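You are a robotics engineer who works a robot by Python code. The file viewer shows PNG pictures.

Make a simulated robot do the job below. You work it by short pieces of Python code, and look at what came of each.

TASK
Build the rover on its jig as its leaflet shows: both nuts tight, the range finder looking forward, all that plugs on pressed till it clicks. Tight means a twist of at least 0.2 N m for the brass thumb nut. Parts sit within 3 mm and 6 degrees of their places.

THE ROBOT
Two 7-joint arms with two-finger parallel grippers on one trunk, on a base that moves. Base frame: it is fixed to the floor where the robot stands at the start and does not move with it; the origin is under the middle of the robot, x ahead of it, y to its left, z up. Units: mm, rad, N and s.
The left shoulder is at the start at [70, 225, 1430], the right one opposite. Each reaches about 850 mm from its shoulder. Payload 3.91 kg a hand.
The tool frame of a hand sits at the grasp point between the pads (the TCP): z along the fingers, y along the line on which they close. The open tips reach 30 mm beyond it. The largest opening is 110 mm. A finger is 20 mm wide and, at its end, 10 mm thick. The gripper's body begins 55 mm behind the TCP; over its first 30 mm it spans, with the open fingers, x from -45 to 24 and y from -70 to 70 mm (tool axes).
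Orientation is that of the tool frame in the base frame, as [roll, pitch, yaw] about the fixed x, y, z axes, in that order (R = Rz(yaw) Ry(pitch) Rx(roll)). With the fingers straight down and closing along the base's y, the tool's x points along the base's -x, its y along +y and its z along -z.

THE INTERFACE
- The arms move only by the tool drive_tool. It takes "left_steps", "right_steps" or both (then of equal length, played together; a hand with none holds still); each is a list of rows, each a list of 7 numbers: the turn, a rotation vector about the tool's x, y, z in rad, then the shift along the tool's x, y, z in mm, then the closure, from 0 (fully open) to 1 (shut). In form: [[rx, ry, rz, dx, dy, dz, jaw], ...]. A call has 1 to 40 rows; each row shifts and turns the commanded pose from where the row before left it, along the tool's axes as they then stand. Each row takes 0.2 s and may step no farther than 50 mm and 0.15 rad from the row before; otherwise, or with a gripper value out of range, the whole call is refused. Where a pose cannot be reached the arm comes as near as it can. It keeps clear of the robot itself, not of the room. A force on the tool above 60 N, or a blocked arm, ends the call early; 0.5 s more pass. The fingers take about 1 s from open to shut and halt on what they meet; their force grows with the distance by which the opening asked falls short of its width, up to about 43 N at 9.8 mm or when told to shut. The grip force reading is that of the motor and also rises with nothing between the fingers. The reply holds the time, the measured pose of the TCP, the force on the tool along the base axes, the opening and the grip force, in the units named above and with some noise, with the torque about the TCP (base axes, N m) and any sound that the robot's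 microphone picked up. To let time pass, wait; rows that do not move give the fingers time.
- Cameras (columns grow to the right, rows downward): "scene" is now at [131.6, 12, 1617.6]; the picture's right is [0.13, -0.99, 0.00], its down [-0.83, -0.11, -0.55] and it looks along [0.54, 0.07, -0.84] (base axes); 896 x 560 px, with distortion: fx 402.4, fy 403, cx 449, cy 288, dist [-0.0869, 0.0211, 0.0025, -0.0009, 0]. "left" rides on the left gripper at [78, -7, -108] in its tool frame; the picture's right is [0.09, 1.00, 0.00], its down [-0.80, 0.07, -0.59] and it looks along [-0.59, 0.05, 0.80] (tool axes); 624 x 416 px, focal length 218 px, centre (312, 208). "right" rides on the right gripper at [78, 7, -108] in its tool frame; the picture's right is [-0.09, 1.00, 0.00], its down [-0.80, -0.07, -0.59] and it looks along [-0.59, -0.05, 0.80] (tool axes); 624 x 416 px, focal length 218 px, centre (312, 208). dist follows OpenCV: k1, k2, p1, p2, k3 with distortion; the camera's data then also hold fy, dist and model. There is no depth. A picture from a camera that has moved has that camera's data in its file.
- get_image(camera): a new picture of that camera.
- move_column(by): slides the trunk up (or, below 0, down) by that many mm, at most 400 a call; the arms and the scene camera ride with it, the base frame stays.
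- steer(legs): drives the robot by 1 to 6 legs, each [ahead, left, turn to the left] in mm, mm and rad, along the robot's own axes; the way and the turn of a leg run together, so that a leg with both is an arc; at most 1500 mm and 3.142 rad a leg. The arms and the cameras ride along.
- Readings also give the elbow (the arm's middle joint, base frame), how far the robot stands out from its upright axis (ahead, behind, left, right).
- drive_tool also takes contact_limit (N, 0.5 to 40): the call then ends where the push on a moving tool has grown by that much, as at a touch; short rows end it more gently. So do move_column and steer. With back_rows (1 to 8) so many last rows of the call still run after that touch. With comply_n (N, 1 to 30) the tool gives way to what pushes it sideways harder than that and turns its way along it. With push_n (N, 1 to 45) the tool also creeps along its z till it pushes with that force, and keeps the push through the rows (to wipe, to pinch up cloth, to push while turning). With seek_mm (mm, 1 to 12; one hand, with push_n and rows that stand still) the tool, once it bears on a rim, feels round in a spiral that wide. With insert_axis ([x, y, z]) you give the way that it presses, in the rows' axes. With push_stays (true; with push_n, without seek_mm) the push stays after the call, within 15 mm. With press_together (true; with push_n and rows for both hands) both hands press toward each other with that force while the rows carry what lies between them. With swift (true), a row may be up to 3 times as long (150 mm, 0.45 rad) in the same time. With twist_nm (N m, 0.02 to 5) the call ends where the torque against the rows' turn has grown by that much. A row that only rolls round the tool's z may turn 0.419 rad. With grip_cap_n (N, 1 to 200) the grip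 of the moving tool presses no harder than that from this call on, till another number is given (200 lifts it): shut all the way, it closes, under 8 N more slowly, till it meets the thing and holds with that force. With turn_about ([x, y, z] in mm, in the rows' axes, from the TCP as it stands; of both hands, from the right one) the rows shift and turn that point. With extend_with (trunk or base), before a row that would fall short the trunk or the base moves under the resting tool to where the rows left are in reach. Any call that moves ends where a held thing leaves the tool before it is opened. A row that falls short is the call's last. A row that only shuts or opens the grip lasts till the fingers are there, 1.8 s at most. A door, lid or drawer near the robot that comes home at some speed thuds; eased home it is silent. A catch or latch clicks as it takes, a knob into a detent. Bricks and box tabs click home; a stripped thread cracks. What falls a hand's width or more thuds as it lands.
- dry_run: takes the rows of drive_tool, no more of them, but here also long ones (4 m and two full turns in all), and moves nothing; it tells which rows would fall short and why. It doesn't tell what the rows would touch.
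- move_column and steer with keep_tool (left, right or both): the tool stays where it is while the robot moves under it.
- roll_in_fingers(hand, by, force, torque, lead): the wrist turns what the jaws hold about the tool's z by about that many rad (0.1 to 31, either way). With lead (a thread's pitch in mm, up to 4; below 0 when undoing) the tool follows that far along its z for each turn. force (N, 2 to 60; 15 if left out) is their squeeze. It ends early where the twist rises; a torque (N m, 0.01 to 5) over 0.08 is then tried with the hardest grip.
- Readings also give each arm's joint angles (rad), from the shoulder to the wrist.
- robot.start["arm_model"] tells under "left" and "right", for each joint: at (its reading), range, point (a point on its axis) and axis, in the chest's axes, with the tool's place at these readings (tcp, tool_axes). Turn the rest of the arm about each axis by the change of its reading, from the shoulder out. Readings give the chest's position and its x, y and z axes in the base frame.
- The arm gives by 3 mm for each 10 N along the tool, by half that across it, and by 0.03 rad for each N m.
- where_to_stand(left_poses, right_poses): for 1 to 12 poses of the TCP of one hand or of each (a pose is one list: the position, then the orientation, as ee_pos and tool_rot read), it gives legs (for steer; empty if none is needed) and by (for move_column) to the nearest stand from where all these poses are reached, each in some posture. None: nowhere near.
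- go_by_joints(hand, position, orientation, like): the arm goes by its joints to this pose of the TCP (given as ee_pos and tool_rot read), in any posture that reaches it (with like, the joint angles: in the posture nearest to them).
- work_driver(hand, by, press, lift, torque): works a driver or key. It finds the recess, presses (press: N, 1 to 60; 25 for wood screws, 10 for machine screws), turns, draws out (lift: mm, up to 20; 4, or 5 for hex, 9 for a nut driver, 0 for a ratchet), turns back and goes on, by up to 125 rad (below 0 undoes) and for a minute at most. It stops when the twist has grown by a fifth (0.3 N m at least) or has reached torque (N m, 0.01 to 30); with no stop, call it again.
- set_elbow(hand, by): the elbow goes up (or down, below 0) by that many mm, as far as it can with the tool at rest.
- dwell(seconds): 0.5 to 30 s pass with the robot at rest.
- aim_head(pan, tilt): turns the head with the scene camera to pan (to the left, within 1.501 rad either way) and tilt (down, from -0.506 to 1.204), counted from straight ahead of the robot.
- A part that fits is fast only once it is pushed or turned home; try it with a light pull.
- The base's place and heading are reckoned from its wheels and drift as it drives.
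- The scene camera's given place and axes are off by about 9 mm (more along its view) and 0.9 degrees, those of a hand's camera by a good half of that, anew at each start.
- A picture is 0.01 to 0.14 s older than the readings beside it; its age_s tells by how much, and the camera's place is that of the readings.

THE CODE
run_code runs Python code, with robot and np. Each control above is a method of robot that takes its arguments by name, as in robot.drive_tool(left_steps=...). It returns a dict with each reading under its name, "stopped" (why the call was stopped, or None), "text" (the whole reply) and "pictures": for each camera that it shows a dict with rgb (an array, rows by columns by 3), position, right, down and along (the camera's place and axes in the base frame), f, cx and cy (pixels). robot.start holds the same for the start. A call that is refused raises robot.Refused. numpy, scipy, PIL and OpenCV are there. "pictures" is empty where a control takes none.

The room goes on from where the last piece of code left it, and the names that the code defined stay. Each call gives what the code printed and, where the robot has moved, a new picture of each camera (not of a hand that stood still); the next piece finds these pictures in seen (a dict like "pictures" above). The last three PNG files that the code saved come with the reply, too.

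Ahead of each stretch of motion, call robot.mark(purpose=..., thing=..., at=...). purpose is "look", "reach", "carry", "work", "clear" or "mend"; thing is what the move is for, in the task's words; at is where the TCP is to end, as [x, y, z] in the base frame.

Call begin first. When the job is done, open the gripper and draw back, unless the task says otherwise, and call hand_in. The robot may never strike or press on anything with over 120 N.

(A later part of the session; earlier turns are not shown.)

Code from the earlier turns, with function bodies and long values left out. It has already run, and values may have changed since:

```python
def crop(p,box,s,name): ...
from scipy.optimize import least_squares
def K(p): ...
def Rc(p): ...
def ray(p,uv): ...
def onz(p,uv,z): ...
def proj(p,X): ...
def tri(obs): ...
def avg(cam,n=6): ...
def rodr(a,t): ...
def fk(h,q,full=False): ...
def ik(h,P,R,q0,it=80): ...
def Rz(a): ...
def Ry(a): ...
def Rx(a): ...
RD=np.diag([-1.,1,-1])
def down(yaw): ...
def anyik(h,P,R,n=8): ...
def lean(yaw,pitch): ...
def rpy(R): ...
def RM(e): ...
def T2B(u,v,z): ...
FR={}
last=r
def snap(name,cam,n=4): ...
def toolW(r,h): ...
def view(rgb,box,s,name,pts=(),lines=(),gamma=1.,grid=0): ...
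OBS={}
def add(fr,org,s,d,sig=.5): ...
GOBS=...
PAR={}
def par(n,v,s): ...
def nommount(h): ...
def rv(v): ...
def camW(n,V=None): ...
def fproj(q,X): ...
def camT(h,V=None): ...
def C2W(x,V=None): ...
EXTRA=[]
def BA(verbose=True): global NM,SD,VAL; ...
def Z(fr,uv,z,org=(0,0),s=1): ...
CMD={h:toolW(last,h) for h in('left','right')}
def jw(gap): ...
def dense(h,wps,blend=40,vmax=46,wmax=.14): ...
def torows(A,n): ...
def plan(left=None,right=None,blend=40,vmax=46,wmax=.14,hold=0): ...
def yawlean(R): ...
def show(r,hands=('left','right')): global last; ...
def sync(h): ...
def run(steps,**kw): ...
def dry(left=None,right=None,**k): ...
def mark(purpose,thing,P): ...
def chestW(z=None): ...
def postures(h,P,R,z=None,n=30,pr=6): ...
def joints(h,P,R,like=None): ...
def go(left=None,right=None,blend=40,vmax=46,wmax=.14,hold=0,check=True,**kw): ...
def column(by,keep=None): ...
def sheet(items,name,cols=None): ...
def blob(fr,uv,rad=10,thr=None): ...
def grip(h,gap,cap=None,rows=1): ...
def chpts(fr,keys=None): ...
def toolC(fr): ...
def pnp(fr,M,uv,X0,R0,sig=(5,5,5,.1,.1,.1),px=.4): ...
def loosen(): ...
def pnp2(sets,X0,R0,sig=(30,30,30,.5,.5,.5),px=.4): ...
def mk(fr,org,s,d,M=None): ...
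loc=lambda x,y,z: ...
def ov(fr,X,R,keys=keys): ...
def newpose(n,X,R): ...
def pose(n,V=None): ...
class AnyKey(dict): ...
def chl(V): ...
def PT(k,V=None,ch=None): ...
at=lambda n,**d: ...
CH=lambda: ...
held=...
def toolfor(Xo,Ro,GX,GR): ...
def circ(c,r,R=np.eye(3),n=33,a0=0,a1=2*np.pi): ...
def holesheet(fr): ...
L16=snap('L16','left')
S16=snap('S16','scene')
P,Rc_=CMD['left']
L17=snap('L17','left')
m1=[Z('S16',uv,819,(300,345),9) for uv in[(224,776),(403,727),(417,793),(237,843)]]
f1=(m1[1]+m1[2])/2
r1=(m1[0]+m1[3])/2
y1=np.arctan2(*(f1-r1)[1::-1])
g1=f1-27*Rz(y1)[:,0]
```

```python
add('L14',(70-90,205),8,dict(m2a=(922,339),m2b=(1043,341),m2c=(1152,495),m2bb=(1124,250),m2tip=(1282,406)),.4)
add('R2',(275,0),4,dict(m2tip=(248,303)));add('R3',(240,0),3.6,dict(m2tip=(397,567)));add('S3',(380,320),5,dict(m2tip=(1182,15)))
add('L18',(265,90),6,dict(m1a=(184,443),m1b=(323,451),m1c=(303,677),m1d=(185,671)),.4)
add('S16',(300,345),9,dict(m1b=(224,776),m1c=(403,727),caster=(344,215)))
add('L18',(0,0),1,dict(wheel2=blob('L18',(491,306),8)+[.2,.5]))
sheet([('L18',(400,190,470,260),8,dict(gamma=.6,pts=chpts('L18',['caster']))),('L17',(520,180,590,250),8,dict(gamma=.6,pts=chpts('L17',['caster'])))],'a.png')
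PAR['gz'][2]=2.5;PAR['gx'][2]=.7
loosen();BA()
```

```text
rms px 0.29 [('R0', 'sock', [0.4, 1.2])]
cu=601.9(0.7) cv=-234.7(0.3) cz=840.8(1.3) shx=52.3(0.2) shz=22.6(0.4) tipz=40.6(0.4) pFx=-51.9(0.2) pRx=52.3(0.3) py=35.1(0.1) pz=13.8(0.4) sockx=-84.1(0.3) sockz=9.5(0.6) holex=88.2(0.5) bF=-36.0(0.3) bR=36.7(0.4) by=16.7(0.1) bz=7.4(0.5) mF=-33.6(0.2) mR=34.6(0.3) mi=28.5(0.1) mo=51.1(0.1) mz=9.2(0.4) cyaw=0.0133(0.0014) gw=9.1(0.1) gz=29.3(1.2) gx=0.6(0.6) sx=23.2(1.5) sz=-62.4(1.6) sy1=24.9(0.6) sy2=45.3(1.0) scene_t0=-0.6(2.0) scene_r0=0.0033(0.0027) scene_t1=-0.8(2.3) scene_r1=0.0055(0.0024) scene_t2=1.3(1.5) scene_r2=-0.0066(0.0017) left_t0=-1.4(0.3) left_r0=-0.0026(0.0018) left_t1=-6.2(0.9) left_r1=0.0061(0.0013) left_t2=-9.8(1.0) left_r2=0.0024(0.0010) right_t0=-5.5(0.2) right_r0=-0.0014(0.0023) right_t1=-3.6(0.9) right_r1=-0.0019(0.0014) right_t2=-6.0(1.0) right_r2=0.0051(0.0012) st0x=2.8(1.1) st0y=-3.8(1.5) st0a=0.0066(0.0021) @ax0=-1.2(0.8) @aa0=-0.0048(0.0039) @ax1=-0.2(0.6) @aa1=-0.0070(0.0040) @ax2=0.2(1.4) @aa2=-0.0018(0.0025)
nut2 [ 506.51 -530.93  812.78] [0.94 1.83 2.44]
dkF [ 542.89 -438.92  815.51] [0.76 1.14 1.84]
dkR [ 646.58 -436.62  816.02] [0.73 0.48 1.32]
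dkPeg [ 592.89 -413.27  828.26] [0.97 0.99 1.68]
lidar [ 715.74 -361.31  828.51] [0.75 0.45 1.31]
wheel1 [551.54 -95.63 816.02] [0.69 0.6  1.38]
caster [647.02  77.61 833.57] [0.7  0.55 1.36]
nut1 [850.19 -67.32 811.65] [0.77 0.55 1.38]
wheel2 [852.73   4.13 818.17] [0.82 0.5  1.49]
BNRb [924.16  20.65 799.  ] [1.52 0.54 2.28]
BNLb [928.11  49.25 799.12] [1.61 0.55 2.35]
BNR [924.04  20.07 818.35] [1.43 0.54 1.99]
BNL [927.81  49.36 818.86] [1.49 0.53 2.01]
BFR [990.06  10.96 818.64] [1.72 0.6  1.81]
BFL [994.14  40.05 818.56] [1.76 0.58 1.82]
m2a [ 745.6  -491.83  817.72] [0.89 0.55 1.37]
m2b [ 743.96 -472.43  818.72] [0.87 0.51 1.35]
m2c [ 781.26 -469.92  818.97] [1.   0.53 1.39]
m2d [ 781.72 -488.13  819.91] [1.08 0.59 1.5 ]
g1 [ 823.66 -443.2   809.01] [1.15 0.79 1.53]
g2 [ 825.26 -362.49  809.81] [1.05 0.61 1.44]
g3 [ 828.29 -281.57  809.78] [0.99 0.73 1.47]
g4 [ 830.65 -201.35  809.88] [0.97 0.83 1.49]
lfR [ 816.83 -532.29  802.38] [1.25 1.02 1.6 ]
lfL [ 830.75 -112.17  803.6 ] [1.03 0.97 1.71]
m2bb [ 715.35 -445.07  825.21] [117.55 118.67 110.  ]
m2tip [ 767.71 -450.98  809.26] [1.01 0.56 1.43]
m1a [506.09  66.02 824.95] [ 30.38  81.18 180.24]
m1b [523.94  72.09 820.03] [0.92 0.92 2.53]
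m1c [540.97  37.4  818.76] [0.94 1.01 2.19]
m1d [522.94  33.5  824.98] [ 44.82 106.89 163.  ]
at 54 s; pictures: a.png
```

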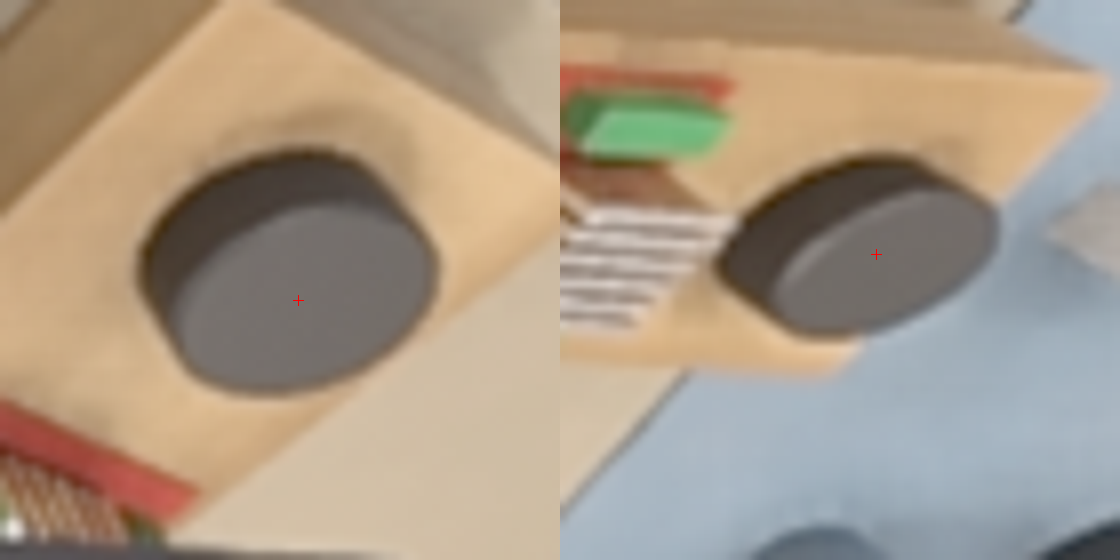

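```python
add('L18',(400,190),8,dict(caster=(304,304)));add('L17',(450,180),8,dict(caster=(882,268)))
def motor(fr,pre):
    c=[onz(camW(fr),OBS[(fr,pre+k)][0],819.2) for k in'abcd'];r=(c[0]+c[1])/2;f=(c[2]+c[3])/2
    y=np.arctan2(*(f-r)[1::-1]);print(np.linalg.norm(f-r),np.linalg.norm(c[0]-c[1]),np.linalg.norm(c[2]-c[3]),np.degrees(y));return f,y
f1,y1=motor('L18','m1');f2,y2=motor('R9','m2')
print('cap end',(Z('L18',(263,262),818,(265,90),6)-f1)@Rz(y1),(Z('R9',(1044,380),818,(165,70),7)-f2)@Rz(y2),'collar',(Z('L18',(140,575),809,(265,90),6)-f1)@Rz(y1),(Z('R9',(1203,748),809,(165,70),7)-f2)@Rz(y2))
G1=f1-29.5*Rz(y1)[:,0];G1[2]=841.3;G2=f2-29.5*Rz(y2)[:,0];G2[2]=841.3
CMD['left']=toolC('L18');CMD['right']=toolC('R9');print(G1,CMD['left'][0],G2,CMD['right'][0],toolW(last,'right')[0])
mark('reach','motors',G1)
r=go(left=[(G1+[0,0,14],down(y1),38),(G1,)],right=[(G2+[0,0,14],down(y2),38),(G2,)],vmax=10,blend=4)
L19=snap('L19','left');R19=snap('R19','right')
sheet([('L19',(260,110,370,240),6,dict(gamma=.8)),('R19',(260,110,370,240),6,dict(gamma=.8))],'a.png')
```

```text
37.966779650519335 18.967508280668095 18.14781558509152 -63.21897735495239
37.66433740845242 19.460888704878407 17.63923689569092 5.1099759758996495
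cap end [-62.72   0.2   -1.2 ] [-62.78  -0.08  -1.2 ] collar [-10.72 -16.66 -10.2 ] [-10.81  16.23 -10.2 ]
[519.37  60.04 841.3 ] [523.82  60.78 871.02] [ 752.38 -481.5   841.3 ] [ 756.41 -481.15  878.06] [ 755.82 -479.9   876.7 ]
t 56.6 stopped: None chest z 1419.7 {"left joints allow a turn about the tool's z of": [3.84, -2.094], "right joints allow a turn about the tool's z of": [3.491, -5.411], 'stops so far': 1}
  left P [518.86  58.4  838.7 ] ypr [-63.32  -0.17   0.15] dCmd [-0.52 -1.65 -2.6 ] F [-0.29 -0.21 -0.1 ] T [ 0.03 -0.03 -0.01] gap 37.6 grip 0.0 q [-0.46  0.23  0.03  1.76 -0.69 -1.22 -0.38]
  right P [ 750.63 -481.64  840.4 ] ypr [ 5.04 -0.06  0.15] dCmd [-1.76 -0.14 -0.9 ] F [0.14 0.69 0.6 ] T [ 0.02 -0.02 -0.02] gap 38.5 grip 0.0 q [ 0.28  0.14  0.09  1.02 -0.42 -1.3   0.2 ]
at 57 s; pictures: scene, right, left, a.png
```

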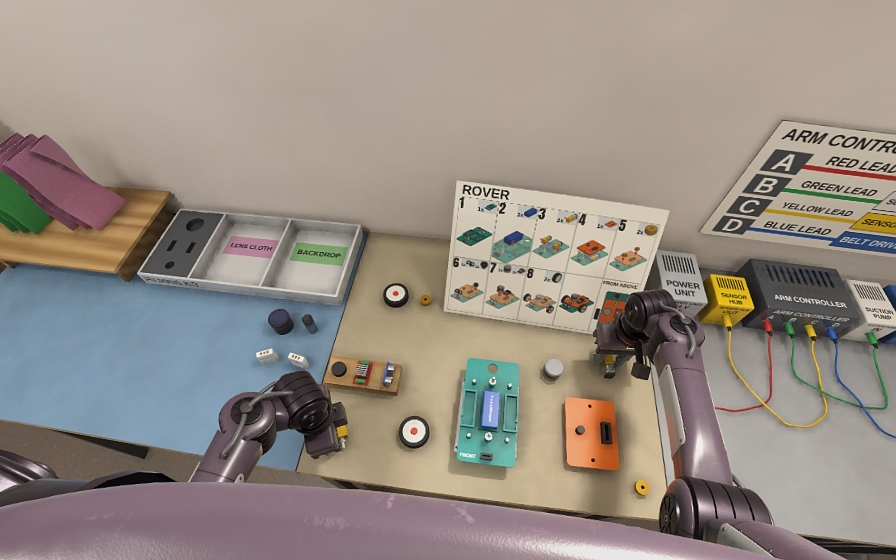

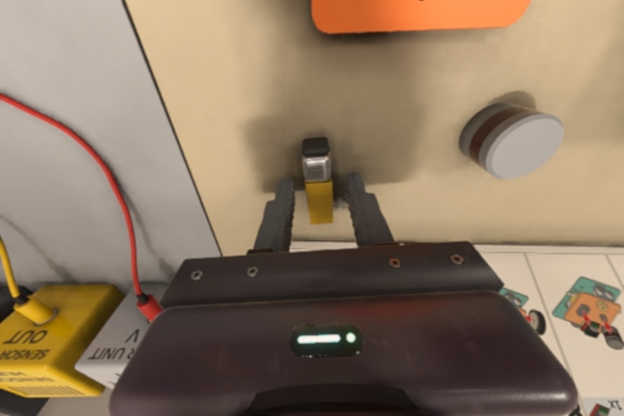

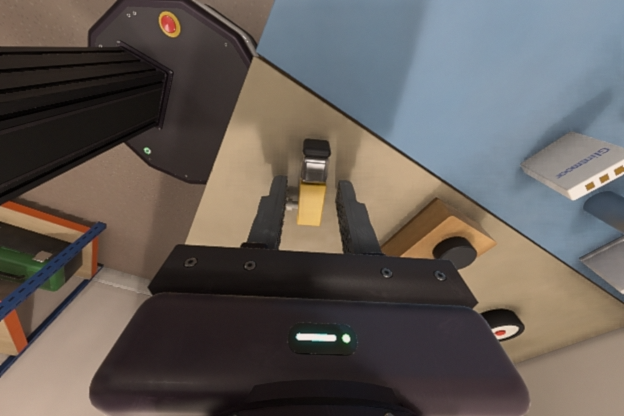

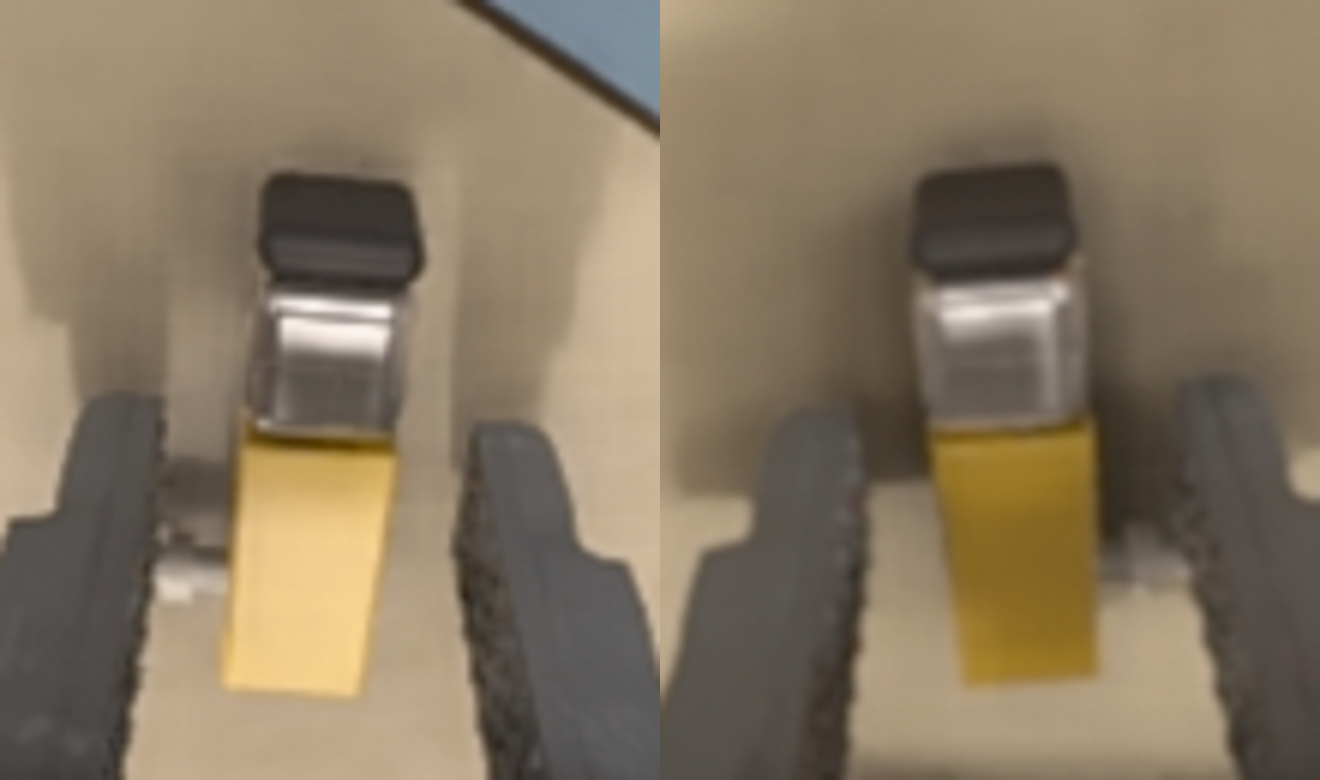

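```python
add('L19',(260,110),6,dict(m1a=(240,446),m1b=(398,455),m1c=(360,696),m1d=(223,688)),.4)
add('R19',(150,110),6,dict(m2a=(930,443),m2b=(1095,432),m2c=(1100,678),m2d=(963,687)),.4)
run({'left_steps':[[0.]*6+[1.]],'right_steps':[[0.]*6+[1.]]},grip_cap_n=30)
L20=snap('L20','left');R20=snap('R20','right')
sheet([('L20',(260,110,370,240),6,dict(gamma=.8)),('R20',(260,110,370,240),6,dict(gamma=.8))],'a.png')
cy=VAL['cyaw'];print(toolC('L20')[0],toolC('R20')[0])
TR=C2W([-2.5,-39.8,43.5]);TL=C2W([-2.5,39.8,43.5])
pathR=[(G2+[0,0,60],down(y2+.2)),([690,-390,940],down(1.7)),(TR+[0,0,55],down(np.pi+cy-.01)),(TR+[0,0,20],down(np.pi+cy))]
pathL=[(G1+[0,0,70],down(y1-.2)),([540,20,930],down(-2.3))]
dry(left=pathL,right=pathR)
```

```text
t 57.9 stopped: None chest z 1419.8 {'left_mean force': [0.0, -0.04, 0.59], 'right_mean force': [0.04, -0.14, 0.29], "left joints allow a turn about the tool's z of": [3.84, -2.094], "right joints allow a turn about the tool's z of": [3.491, -5.411], 'stops so far': 1}
  left P [518.5   57.99 838.8 ] ypr [-63.32  -0.17   0.32] dCmd [-0.88 -2.05 -2.5 ] F [ 0.4  -0.36  1.1 ] T [0.05 0.03 0.01] gap 17.8 grip 27.9 q [-0.46  0.24  0.02  1.76 -0.67 -1.22 -0.38]
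  right P [ 750.47 -481.48  840.3 ] ypr [ 5.16 -0.11  0.03] dCmd [-1.91  0.02 -1.  ] F [-0.54 -0.02  2.  ] T [-0.03 -0.02 -0.03] gap 17.8 grip 26.8 q [ 0.29  0.14  0.09  1.02 -0.42 -1.3   0.2 ]
[518.94  58.27 839.32] [ 750.45 -480.34  840.98]
{'left_steps': 24, 'right_steps': 24} every row is in reach
at 58 s; pictures: scene, right, left, a.png
```

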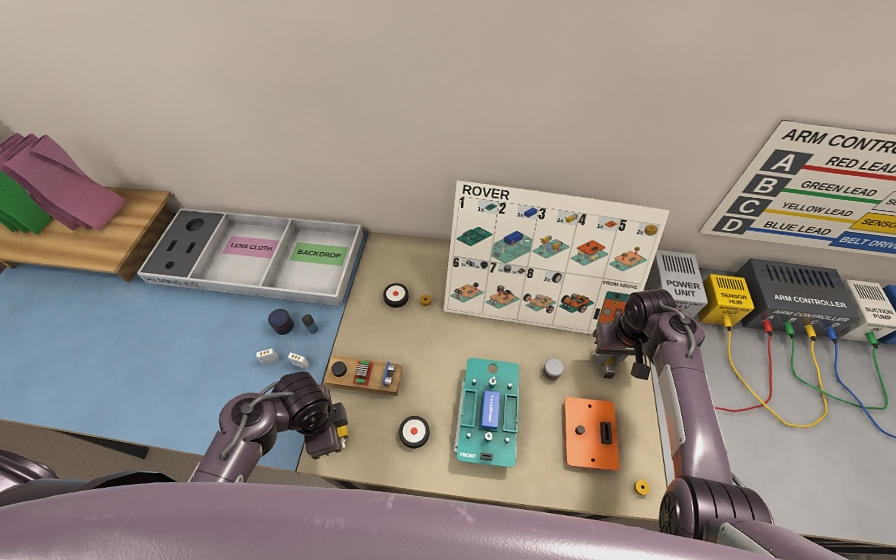

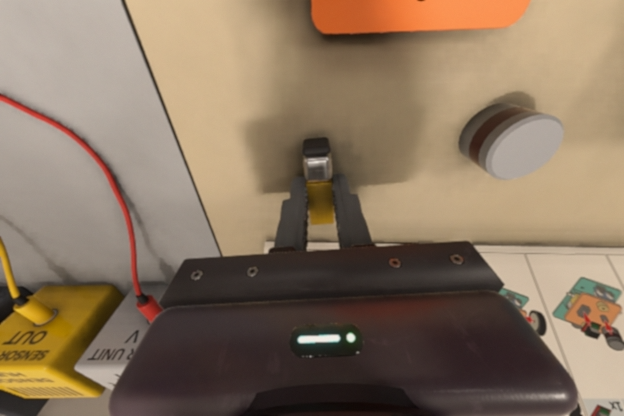

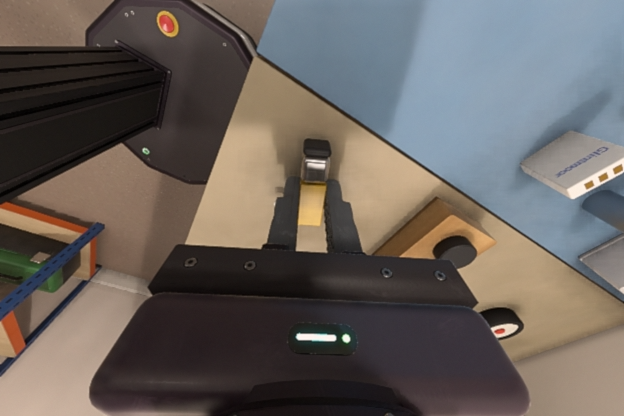

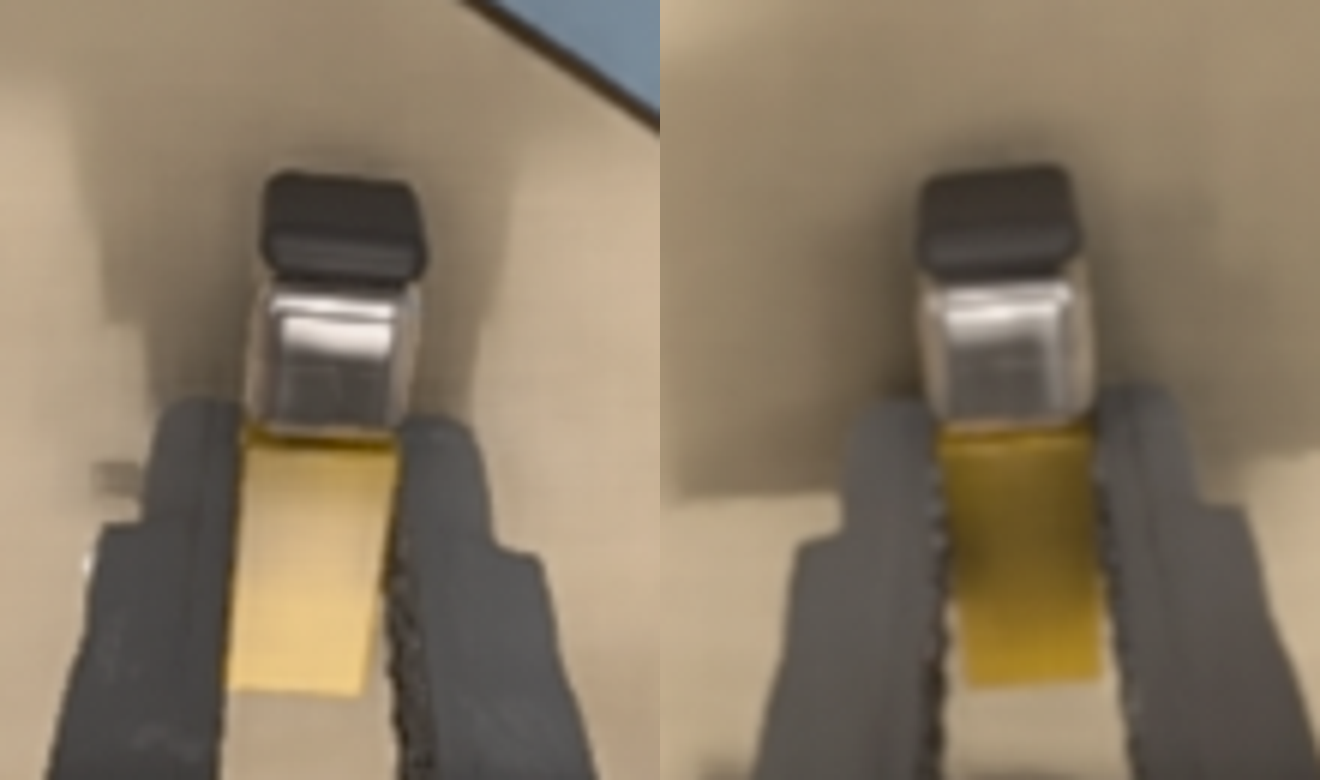

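```python
mark('carry','motors',TR)
CMD['left']=toolC('L20');CMD['right']=toolC('R20')
r=go(left=pathL,right=pathR)
R21=snap('R21','right');L21=snap('L21','left');S21=snap('S21','scene')
view(R21['rgb'],(130,20,400,260),5,'b.png',gamma=.75,pts=chpts('R21'))
```

```text
t 63.2 stopped: None chest z 1419.5 {"left joints allow a turn about the tool's z of": [0.349, -6.283], "right joints allow a turn about the tool's z of": [6.283, -1.571], 'stops so far': 1}
  left P [540.34  18.88 930.5 ] ypr [-131.79    0.23    0.15] dCmd [ 0.34 -1.12  0.5 ] F [-0.38 -0.18  0.  ] T [ 0.01 -0.    0.01] gap 17.8 grip 27.7 q [-0.36 -0.14  0.26  1.97 -1.19 -1.6  -1.42]
  right P [ 600.56 -277.33  902.1 ] ypr [-179.     -0.      0.26] dCmd [ 0.65 -2.84 -2.24] F [-0.05 -0.73 -0.4 ] T [ 0.02 -0.01 -0.01] gap 17.8 grip 26.8 q [-0.05  0.05 -0.27  1.62 -1.13 -1.54 -1.75]
at 63 s; pictures: scene, right, left, b.png
```

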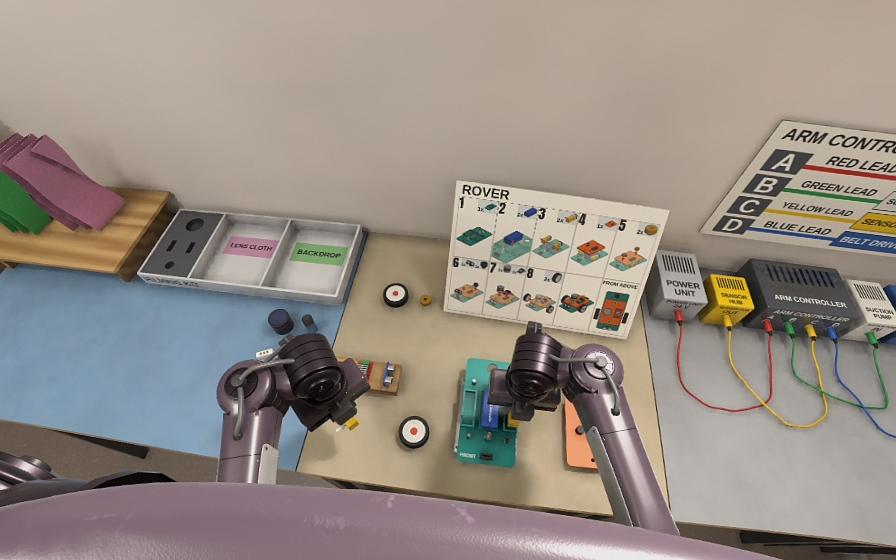

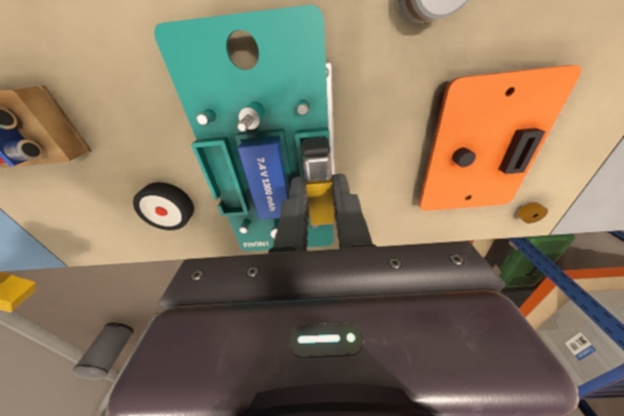

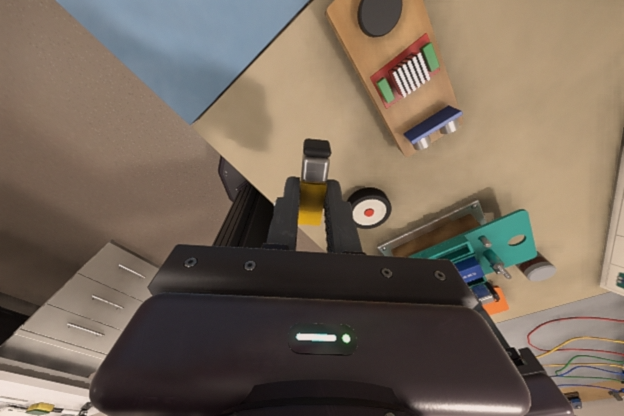

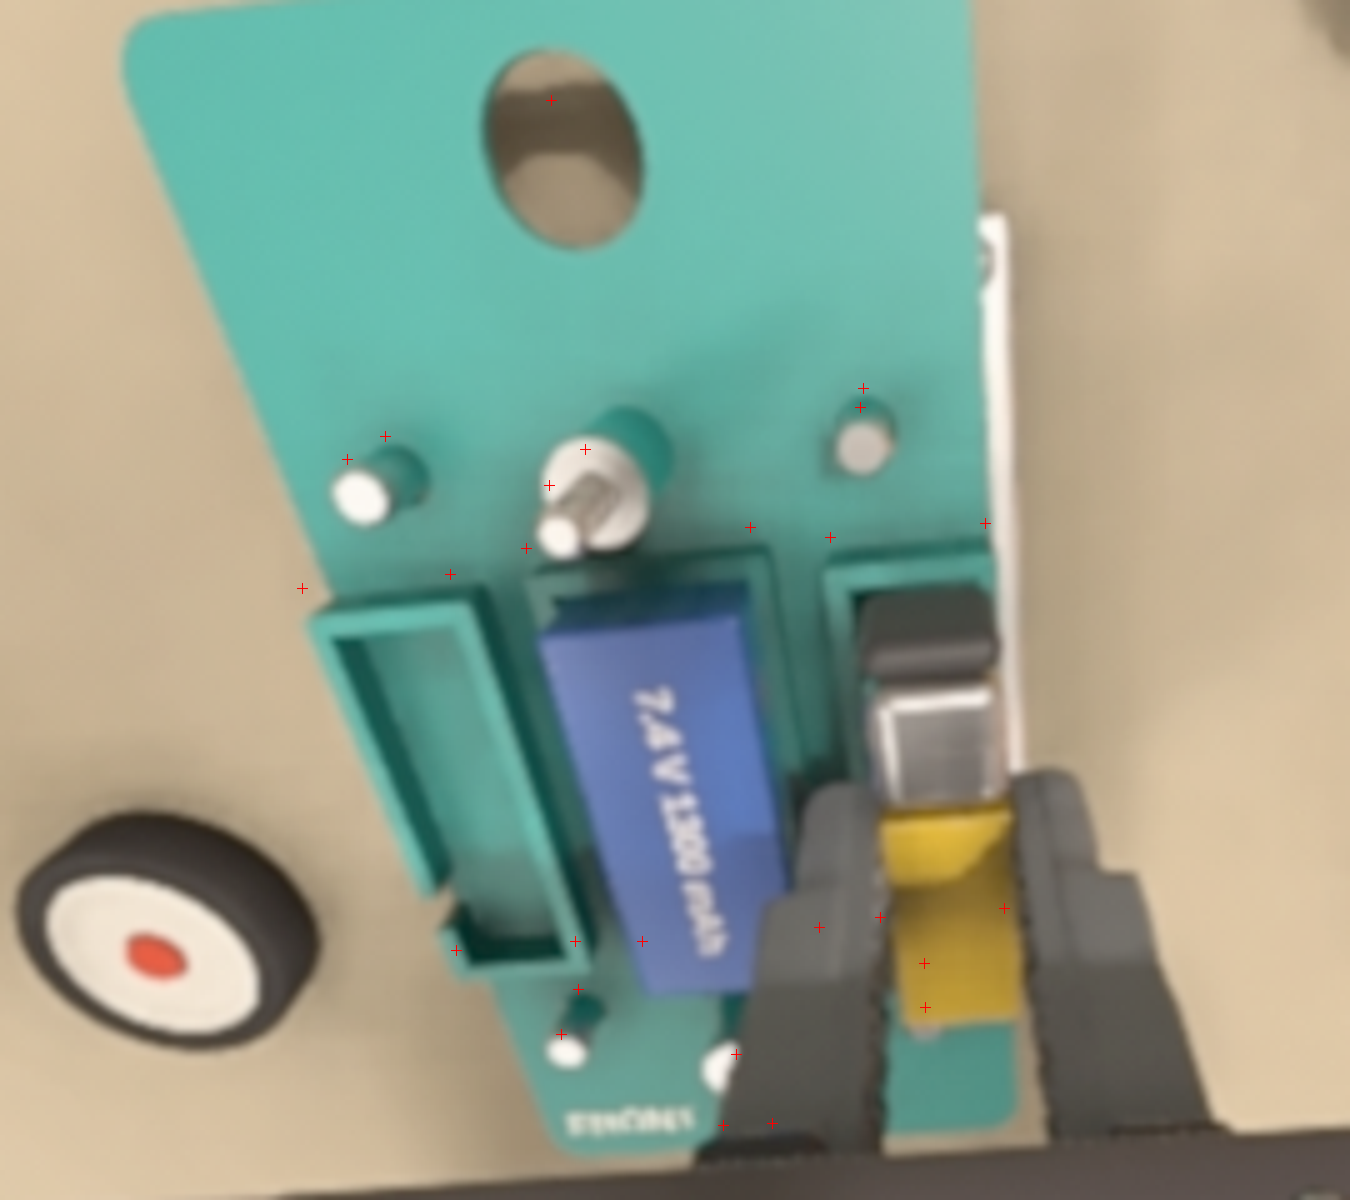

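```python
add('R21',(130,20),5,dict(hole=(564,153),pRL=(361,497),pRR=(862,448),shR=(595,494),tipR=(560,536),pFL=(567,1052),lRo=(320,628),lRi=(464,613),lFi=(579,966),lFo=(464,973),rRi=(838,581),wheel1=(157,958)),.4)
add('R21',(0,0),1,dict(dkR=blob('R21',(510,91),10),dkF=blob('R21',(468,197),7),nut2=blob('R21',(536,215),4)))
PAR['gx'][2]=2
loosen();BA(False)
view(L21['rgb'],(330,170,570,330),5.5,'a.png',gamma=.75,pts=chpts('L21',['hole','pRL','shR','tipR','lRo','lRi','wheel1','lidar']))
view(L21['rgb'],(310,0,490,165),6,'b.png',gamma=.75,pts=chpts('L21',['caster']))
view(R21['rgb'],(400,50,600,235),6,'c.png',gamma=.75,pts=chpts('R21',['dkF','dkR','dkPeg','nut2']))
```

```text
rms px 0.3 []
at 63 s; pictures: a.png, b.png, c.png
```

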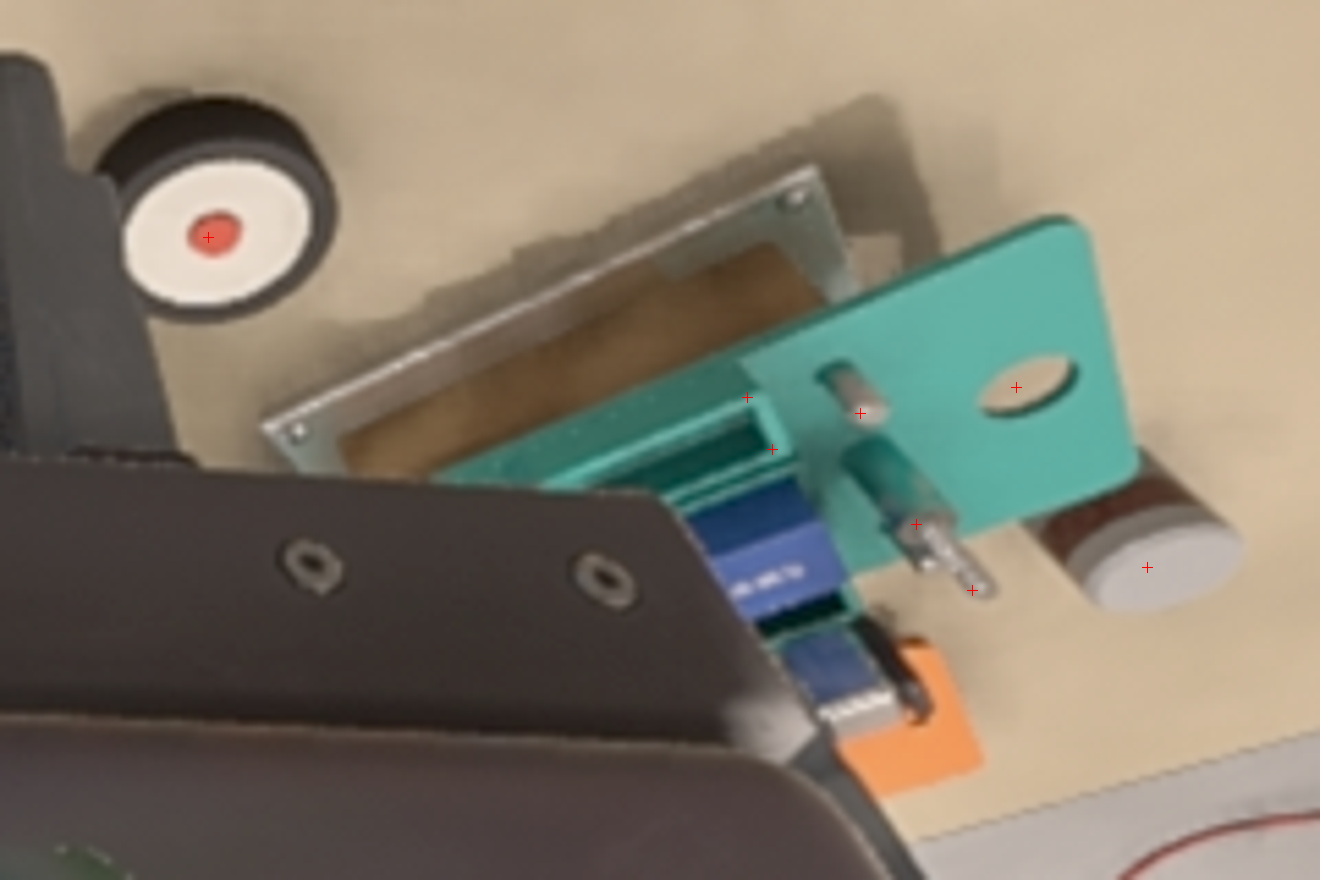

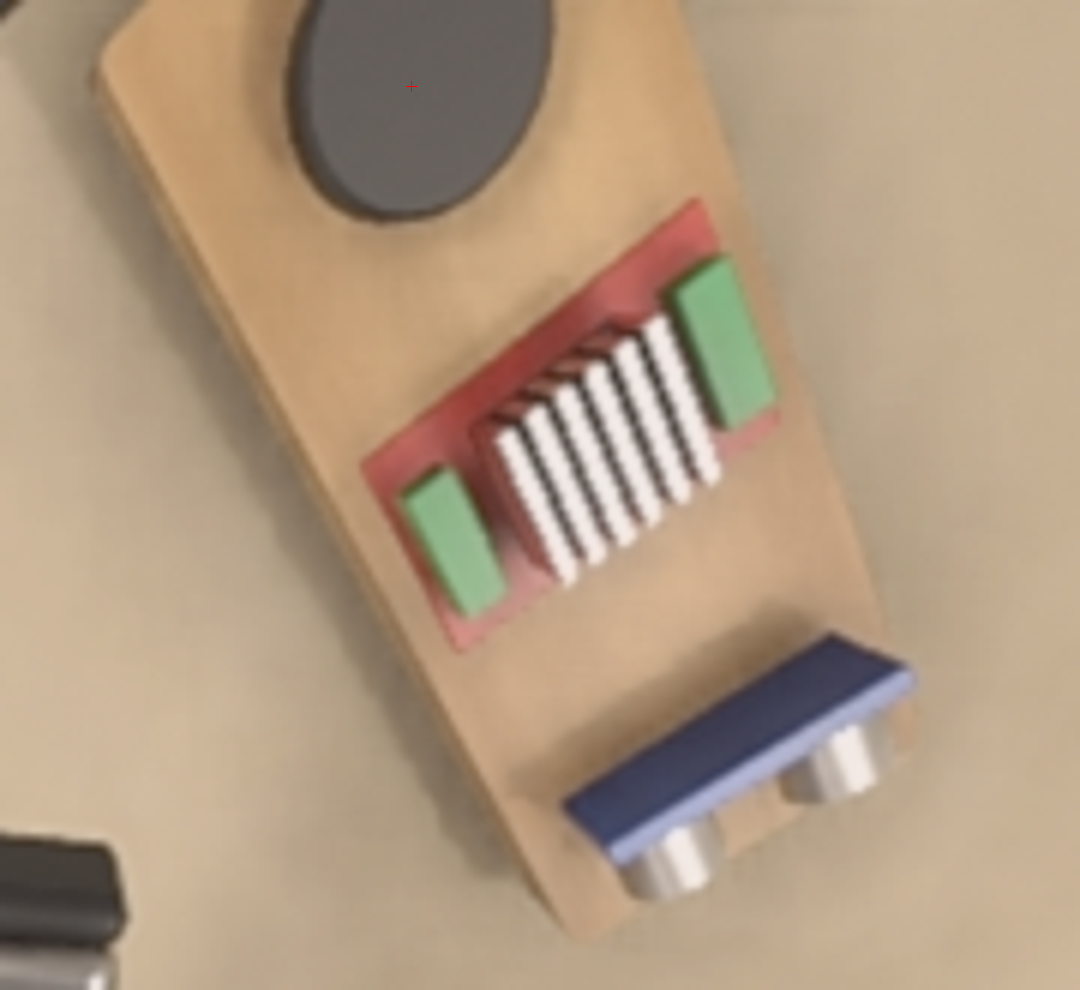

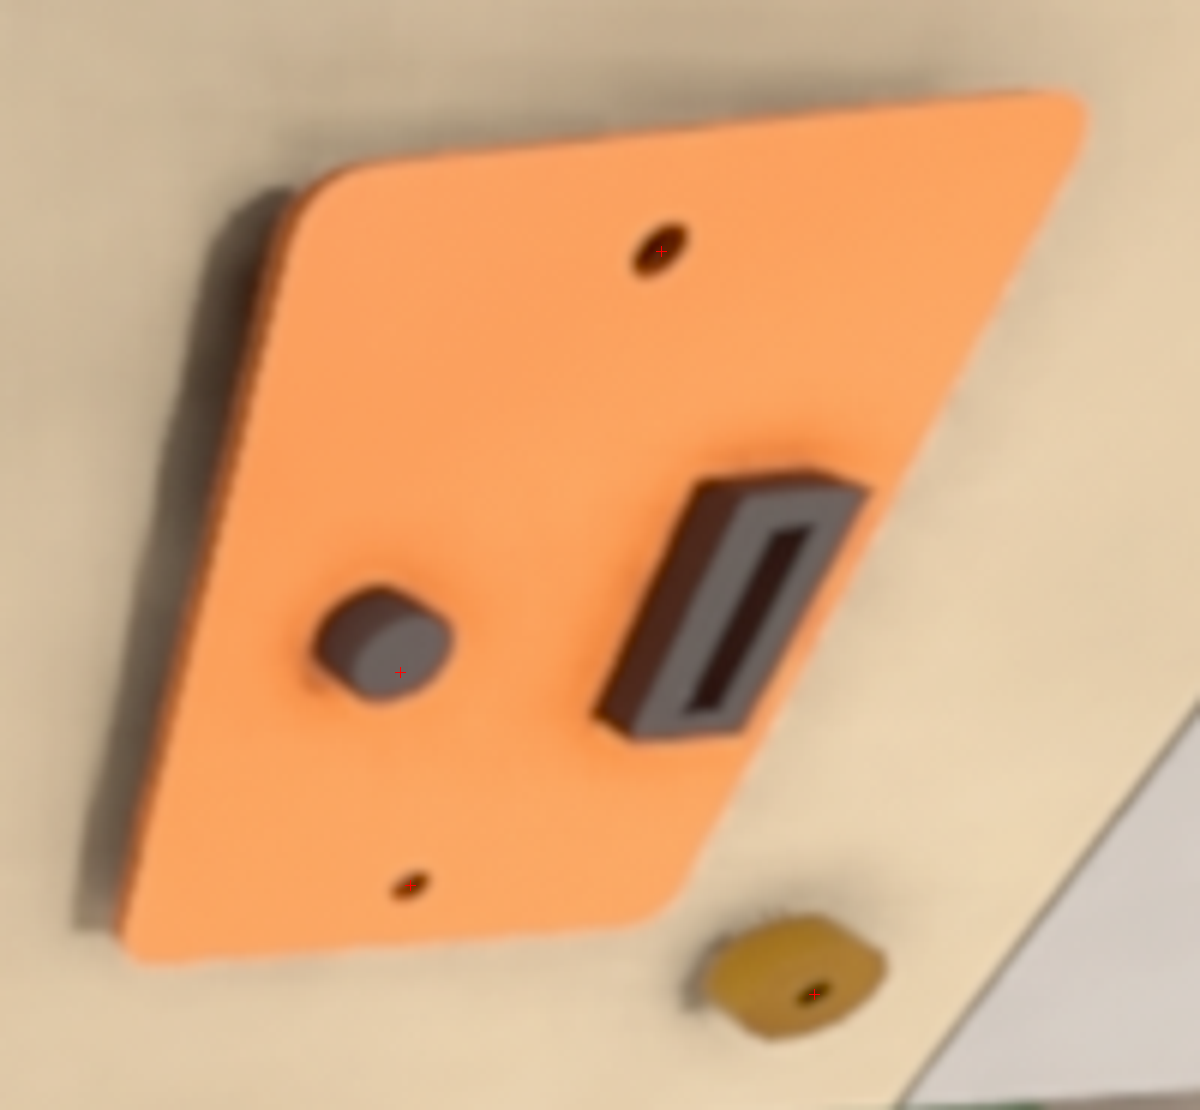

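```python
add('L21',(330,170),5.5,dict(wheel1=(215,235),hole=(1028,386),pRL=(870,413),shR=(927,526),tipR=(982,590),lRo=(757,398),lidar=(1162,569)))
add('R21',(400,50),6,dict(dkPeg=(402,656)))
loosen();BA()
def cam2cam(X,f0,f1):
    a,b=camW(f0),camW(f1);return (np.array(X)-a['position'])@Rc(a).T@Rc(b)+b['position']
def motorheld(f0,pre,f1,du):
    z=np.mean([PT(pre+k)[2] for k in'abcd'])
    c=cam2cam([onz(camW(f0),OBS[(f0,pre+k)][0]+du,z) for k in'abcd'],f0,f1);r=(c[0]+c[1])/2;f=(c[2]+c[3])/2
    Pt,Rt=toolC(f1);ax=-Rt[:,0];mid=(r+f)/2
    print('z',z,'len',np.linalg.norm(f-r),'yaw',np.degrees(np.arctan2(*(f-r)[1::-1])),'tool',yawlean(Rt),'mid in tool',Rt.T@(mid-Pt))
    return mid+ax*(18.8-32)-[0,0,22],Rt
def box(c,R,a,b,z0,z1):
    q=lambda z:np.array([[a,b,z],[a,-b,z],[-a,-b,z],[-a,b,z],[a,b,z]])@R.T+c
    return [q(z0),q(z1)]
Xm,Rt=motorheld('R19','m2','R21',[.8,.1]);cy=VAL['cyaw'];e=Xm-C2W([.2,-39.8,0]);print(e)
view(R21['rgb'],(280,115,360,240),8,'a.png',gamma=.7,lines=[fproj(camW('R21'),l) for l in box(Xm,Rt@RD,32,9.3,0,22)+box(C2W([.2,-39.8,0]),Rz(cy),32.6,9.9,9.2,9.2)])
```

```text
rms px 0.3 []
cu=599.8(0.4) cv=-234.4(0.3) cz=840.2(1.3) shx=52.2(0.1) shz=23.0(0.3) tipz=41.0(0.4) pFx=-51.8(0.2) pRx=52.6(0.2) py=35.1(0.1) pz=13.9(0.3) sockx=-84.0(0.2) sockz=9.9(0.6) holex=88.5(0.3) bF=-35.9(0.2) bR=36.8(0.3) by=16.7(0.1) bz=7.9(0.5) mF=-33.6(0.1) mR=34.3(0.2) mi=28.5(0.1) mo=51.0(0.1) mz=9.9(0.3) cyaw=0.0117(0.0013) gw=9.1(0.1) gz=29.2(1.2) gx=2.5(0.5) sx=25.7(1.5) sz=-62.9(1.6) sy1=24.7(0.5) sy2=44.9(1.0) scene_t0=-1.3(1.9) scene_r0=0.0027(0.0026) scene_t1=0.3(2.2) scene_r1=0.0062(0.0023) scene_t2=0.0(1.4) scene_r2=-0.0052(0.0017) left_t0=-1.0(0.3) left_r0=-0.0025(0.0016) left_t1=-7.6(0.9) left_r1=0.0045(0.0012) left_t2=-10.8(0.9) left_r2=0.0031(0.0009) right_t0=-5.8(0.2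) right_r0=-0.0017(0.0019) right_t1=-5.3(0.9) right_r1=-0.0025(0.0012) right_t2=-7.2(0.9) right_r2=0.0057(0.0012) st0x=2.8(1.1) st0y=-3.6(1.5) st0a=0.0064(0.0021) @ax0=-2.4(0.7) @aa0=-0.0058(0.0038) @ax1=0.9(0.5) @aa1=-0.0066(0.0039) @ax2=-0.1(1.3) @aa2=-0.0038(0.0024)
nut2 [ 504.21 -531.49  811.27] [0.74 1.07 1.65]
dkF [ 540.69 -438.76  815.22] [0.56 0.72 1.49]
dkR [ 644.64 -436.69  815.43] [0.53 0.42 1.3 ]
dkPeg [ 591.86 -414.38  825.95] [0.59 0.59 1.41]
lidar [ 713.85 -361.4   828.1 ] [0.57 0.41 1.3 ]
wheel1 [549.83 -95.2  815.35] [0.47 0.47 1.3 ]
caster [645.97  78.37 833.5 ] [0.53 0.46 1.32]
nut1 [848.63 -67.26 811.09] [0.64 0.53 1.39]
wheel2 [851.28   4.26 817.54] [0.69 0.47 1.47]
BNRb [922.68  20.72 798.49] [1.45 0.53 2.28]
BNLb [926.68  49.3  798.63] [1.54 0.54 2.35]
BNR [922.56  20.14 817.85] [1.36 0.52 1.99]
BNL [926.37  49.43 818.37] [1.42 0.52 2.01]
BFR [988.55  10.92 818.16] [1.66 0.59 1.81]
BFL [992.68  40.   818.07] [1.7  0.56 1.82]
m2a [ 743.34 -491.85  817.34] [0.71 0.47 1.35]
m2b [ 741.62 -472.43  818.32] [0.69 0.44 1.33]
m2c [ 779.02 -469.92  818.63] [0.83 0.45 1.37]
m2d [ 779.6  -488.22  819.5 ] [0.94 0.49 1.48]
g1 [ 821.37 -443.31  808.71] [1.02 0.76 1.54]
g2 [ 823.18 -362.68  809.4 ] [0.93 0.58 1.45]
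g3 [ 826.32 -281.8   809.33] [0.86 0.7  1.48]
g4 [ 828.82 -201.54  809.4 ] [0.84 0.8  1.5 ]
lfR [ 814.34 -532.25  802.16] [1.12 0.98 1.59]
lfL [ 829.07 -112.28  803.05] [0.92 0.95 1.72]
m2bb [ 713.81 -445.7   824.24] [117.33 118.89 110.01]
m2tip [ 765.55 -451.07  808.85] [0.87 0.52 1.43]
m1a [504.46  67.39 825.67] [1.23 2.49 5.24]
m1b [522.46  72.91 819.63] [0.77 0.85 2.26]
m1c [539.58  38.31 818.47] [0.79 0.97 1.95]
m1d [522.54  31.38 820.28] [1.57 3.26 4.72]
z 818.4440027993376 len 38.049147104874876 yaw -179.47148671758444 tool [-179.13   -0.12    0.29] mid in tool [-9.64  0.21 22.82]
[ 2.98 -2.85 17.05]
at 63 s; pictures: a.png
```

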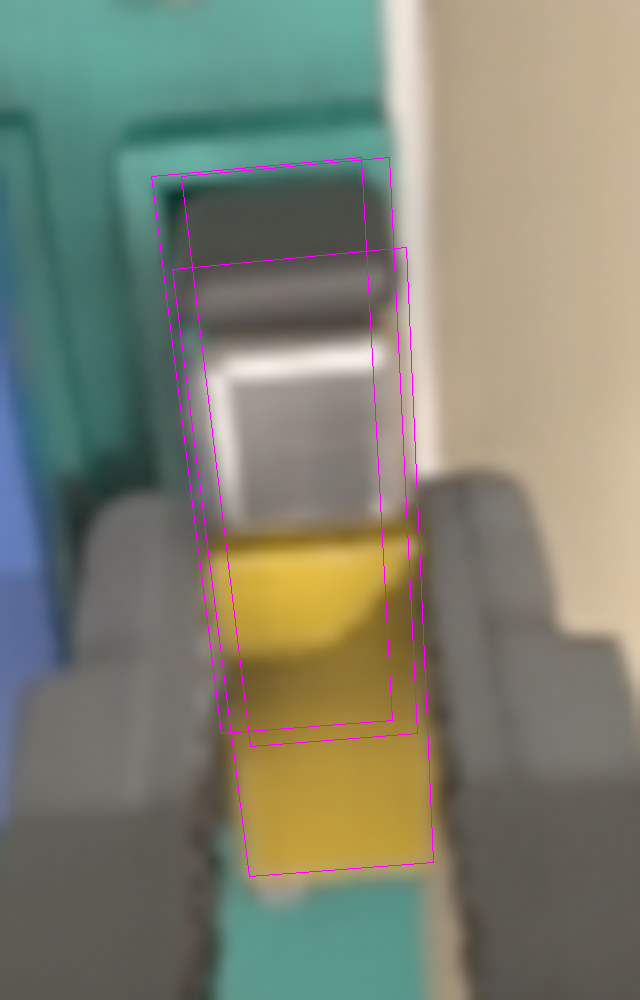

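```python
par('gy',56,1.5);PAR['gz'][2]=.4;PAR['gx'][2]=.3
for h in('left','right'): PAR[h+'_t2'][2]=8
def BA(verbose=True):
    global VAL,NM,SD
    NM={h:nommount(h) for h in('left','right')}
    VAL={k:v[0] for k,v in PAR.items()};ch=chl(VAL);byf={}
    for (f,k),(uv,s) in OBS.items():
        byf.setdefault(f,[]).append((k,uv,s))
        for i in range(3): par(f'{f}_t{i}',0,.8);par(f'{f}_r{i}',0,.0018)
        if k not in ch and k+'.x' not in PAR:
            X=onz(camW(f),uv,830)
            for a,x in zip('xyz',X): par(k+'.'+a,x,200)
    names=list(PAR);x0,mu,sg=np.array([PAR[n] for n in names]).T
    def res(z,lab=None):
        V=dict(zip(names,mu+z*sg));ch=chl(V);out=[z];pts={}
        for f,L in byf.items():
            for k,_,_ in L:
                if k not in pts: pts[k]=PT(k,V,ch)
            e=fproj(camW(f,V),np.array([pts[k] for k,_,_ in L]))-np.array([uv for _,uv,_ in L])
            out.append((e/np.array([[s] for _,_,s in L])).ravel())
            if lab is not None: lab+= [(f,k,ee) for (k,_,_),ee in zip(L,e)]
        gy=V['gy']
        G=dict(a=(V['gx']+V['gw'],-gy,V['gz']),b=(V['gx']-V['gw'],-gy,V['gz']),c=(V['gx']+V['gw'],gy,V['gz']),d=(V['gx']-V['gw'],gy,V['gz']),s1=(V['sx'],-V['sy2'],V['sz']),s2=(V['sx'],-V['sy1'],V['sz']),s3=(V['sx'],V['sy1'],V['sz']),s4=(V['sx'],V['sy2'],V['sz']))
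        for h,o in GOBS.items():
            e=fproj(camT(h,V),np.array([G[k] for k in o]))-(np.array(list(o.values()))/4+[160,150]);out.append(e.ravel()/.4)
            if lab is not None: lab+=[(h,k,ee) for k,ee in zip(o,e)]
        for fn in EXTRA: out.append(np.atleast_1d(fn(V)))
        return np.concatenate(out)
    s=least_squares(res,(x0-mu)/sg,loss='soft_l1',f_scale=2,x_scale='jac',max_nfev=12,ftol=1e-5)
    VAL=dict(zip(names,mu+s.x*sg));SD=dict(zip(names,np.sqrt(np.diag(np.linalg.inv(s.jac.T@s.jac)))*sg))
    for n in names: PAR[n][0]=VAL[n]
    lab=[];res(s.x,lab)
    print('rms px',np.sqrt(np.mean([e@e for _,_,e in lab])/2).round(2),[(f,k,e.round(1).tolist()) for f,k,e in lab if np.linalg.norm(e)>1.2])
    if verbose:
        print(' '.join(f"{n}={VAL[n]:.{4 if PAR[n][2]<.21 else 1}f}" for n in names if '.' not in n and n.split('_')[0] not in FR))
        print({n[:-2]:PT(n[:-2]).round(1).tolist() for n in names if n.endswith('.x')})
BA()
Xm,Rt=motorheld('R19','m2','R21',[.8,.1]);cy=VAL['cyaw'];e=Xm-C2W([.2,-39.8,0]);print(e)
```

```text
rms px 0.3 []
cu=599.7 cv=-234.5 cz=842.6 shx=52.2 shz=23.0 tipz=41.0 pFx=-51.7 pRx=52.6 py=35.1 pz=13.9 sockx=-84.0 sockz=9.9 holex=88.4 bF=-35.9 bR=36.7 by=16.7 bz=7.9 mF=-33.6 mR=34.3 mi=28.4 mo=51.0 mz=9.9 cyaw=0.0119 gw=9.3 gz=30.1 gx=0.1 sx=24.1 sz=-64.3 sy1=25.2 sy2=45.9 scene_t0=-1.1 scene_r0=0.0025 scene_t1=-1.0 scene_r1=0.0060 scene_t2=-1.7 scene_r2=-0.0055 left_t0=-1.2 left_r0=-0.0023 left_t1=-5.9 left_r1=0.0046 left_t2=-12.6 left_r2=0.0030 right_t0=-5.7 right_r0=-0.0017 right_t1=-3.6 right_r1=-0.0024 right_t2=-9.0 right_r2=0.0055 st0x=2.7 st0y=-3.7 st0a=0.0064 @ax0=-2.5 @aa0=-0.0059 @ax1=0.6 @aa1=-0.0069 @ax2=2.3 @aa2=-0.0037 gy=56.3
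{'nut2': [504.1, -531.5, 813.8], 'dkF': [540.6, -438.8, 817.8], 'dkR': [644.5, -436.7, 817.9], 'dkPeg': [591.7, -414.4, 828.4], 'lidar': [713.6, -361.4, 830.6], 'wheel1': [549.7, -95.4, 817.8], 'caster': [645.7, 78.1, 836.0], 'nut1': [848.2, -67.4, 813.6], 'wheel2': [850.8, 4.1, 820.0], 'BNRb': [922.2, 20.6, 801.0], 'BNLb': [926.2, 49.1, 801.1], 'BNR': [922.1, 20.0, 820.3], 'BNL': [925.9, 49.3, 820.8], 'BFR': [988.0, 10.8, 820.6], 'BFL': [992.2, 39.9, 820.5], 'm2a': [743.2, -491.8, 819.8], 'm2b': [741.5, -472.4, 820.7], 'm2c': [778.9, -469.9, 821.0], 'm2d': [779.4, -488.2, 821.9], 'g1': [821.2, -443.3, 811.2], 'g2': [822.9, -362.6, 811.9], 'g3': [826.1, -281.8, 811.8], 'g4': [828.5, -201.5, 811.9], 'lfR': [814.2, -532.2, 804.6], 'lfL': [828.7, -112.3, 805.6], 'm2bb': [714.5, -446.5, 825.9], 'm2tip': [765.4, -451.0, 811.3], 'm1a': [504.3, 67.1, 828.2], 'm1b': [522.3, 72.6, 822.1], 'm1c': [539.5, 38.1, 821.0], 'm1d': [522.4, 31.2, 822.8]}
z 820.8769730833297 len 37.992728093910614 yaw -179.46821558773505 tool [-179.13   -0.12    0.29] mid in tool [-9.84  0.26 20.25]
[ 3.05 -2.82 17.16]
at 63 s; pictures: none, as the robot has not moved
```

```python
e=Xm-C2W([.4,-39.75,0])
P,Rc_=CMD['right']
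r=go(right=[(P-[e[0],e[1],2],),(P-e-[0,0,2],)],vmax=2.5,blend=0,contact_limit=4)
R22=snap('R22','right')
view(R22['rgb'],(230,85,390,255),7,'a.png',gamma=.7,pts=chpts('R22'))
print(toolC('R22')[0]-toolC('R21')[0],-e)
```

```text
t 65.9 stopped: stopped in row 11 (right hand): the force on the tool changed by as much as was asked; the commanded pose now lies on the row's line, as far along as the tool got chest z 1419.8 {"right joints allow a turn about the tool's z of": [4.712, -2.967], 'stops so far': 1, 'stopped in row 11 (right hand)': "the force on the tool changed by as much as was asked; the commanded pose now lies on the row's line, as far along as the tool got"}
  right P [ 596.56 -273.98  884.2 ] ypr [-179.12   -0.      0.38] dCmd [-0.5  -2.36 -0.98] F [-0.56 -0.97 -0.1 ] T [-0.02  0.01 -0.02] gap 17.8 grip 26.7 q [-0.02  0.13 -0.38  1.58 -1.06 -1.45 -1.71]
[ -3.48   3.17 -16.01] [ -2.85   2.88 -17.16]
at 66 s; pictures: scene, right, a.png
```

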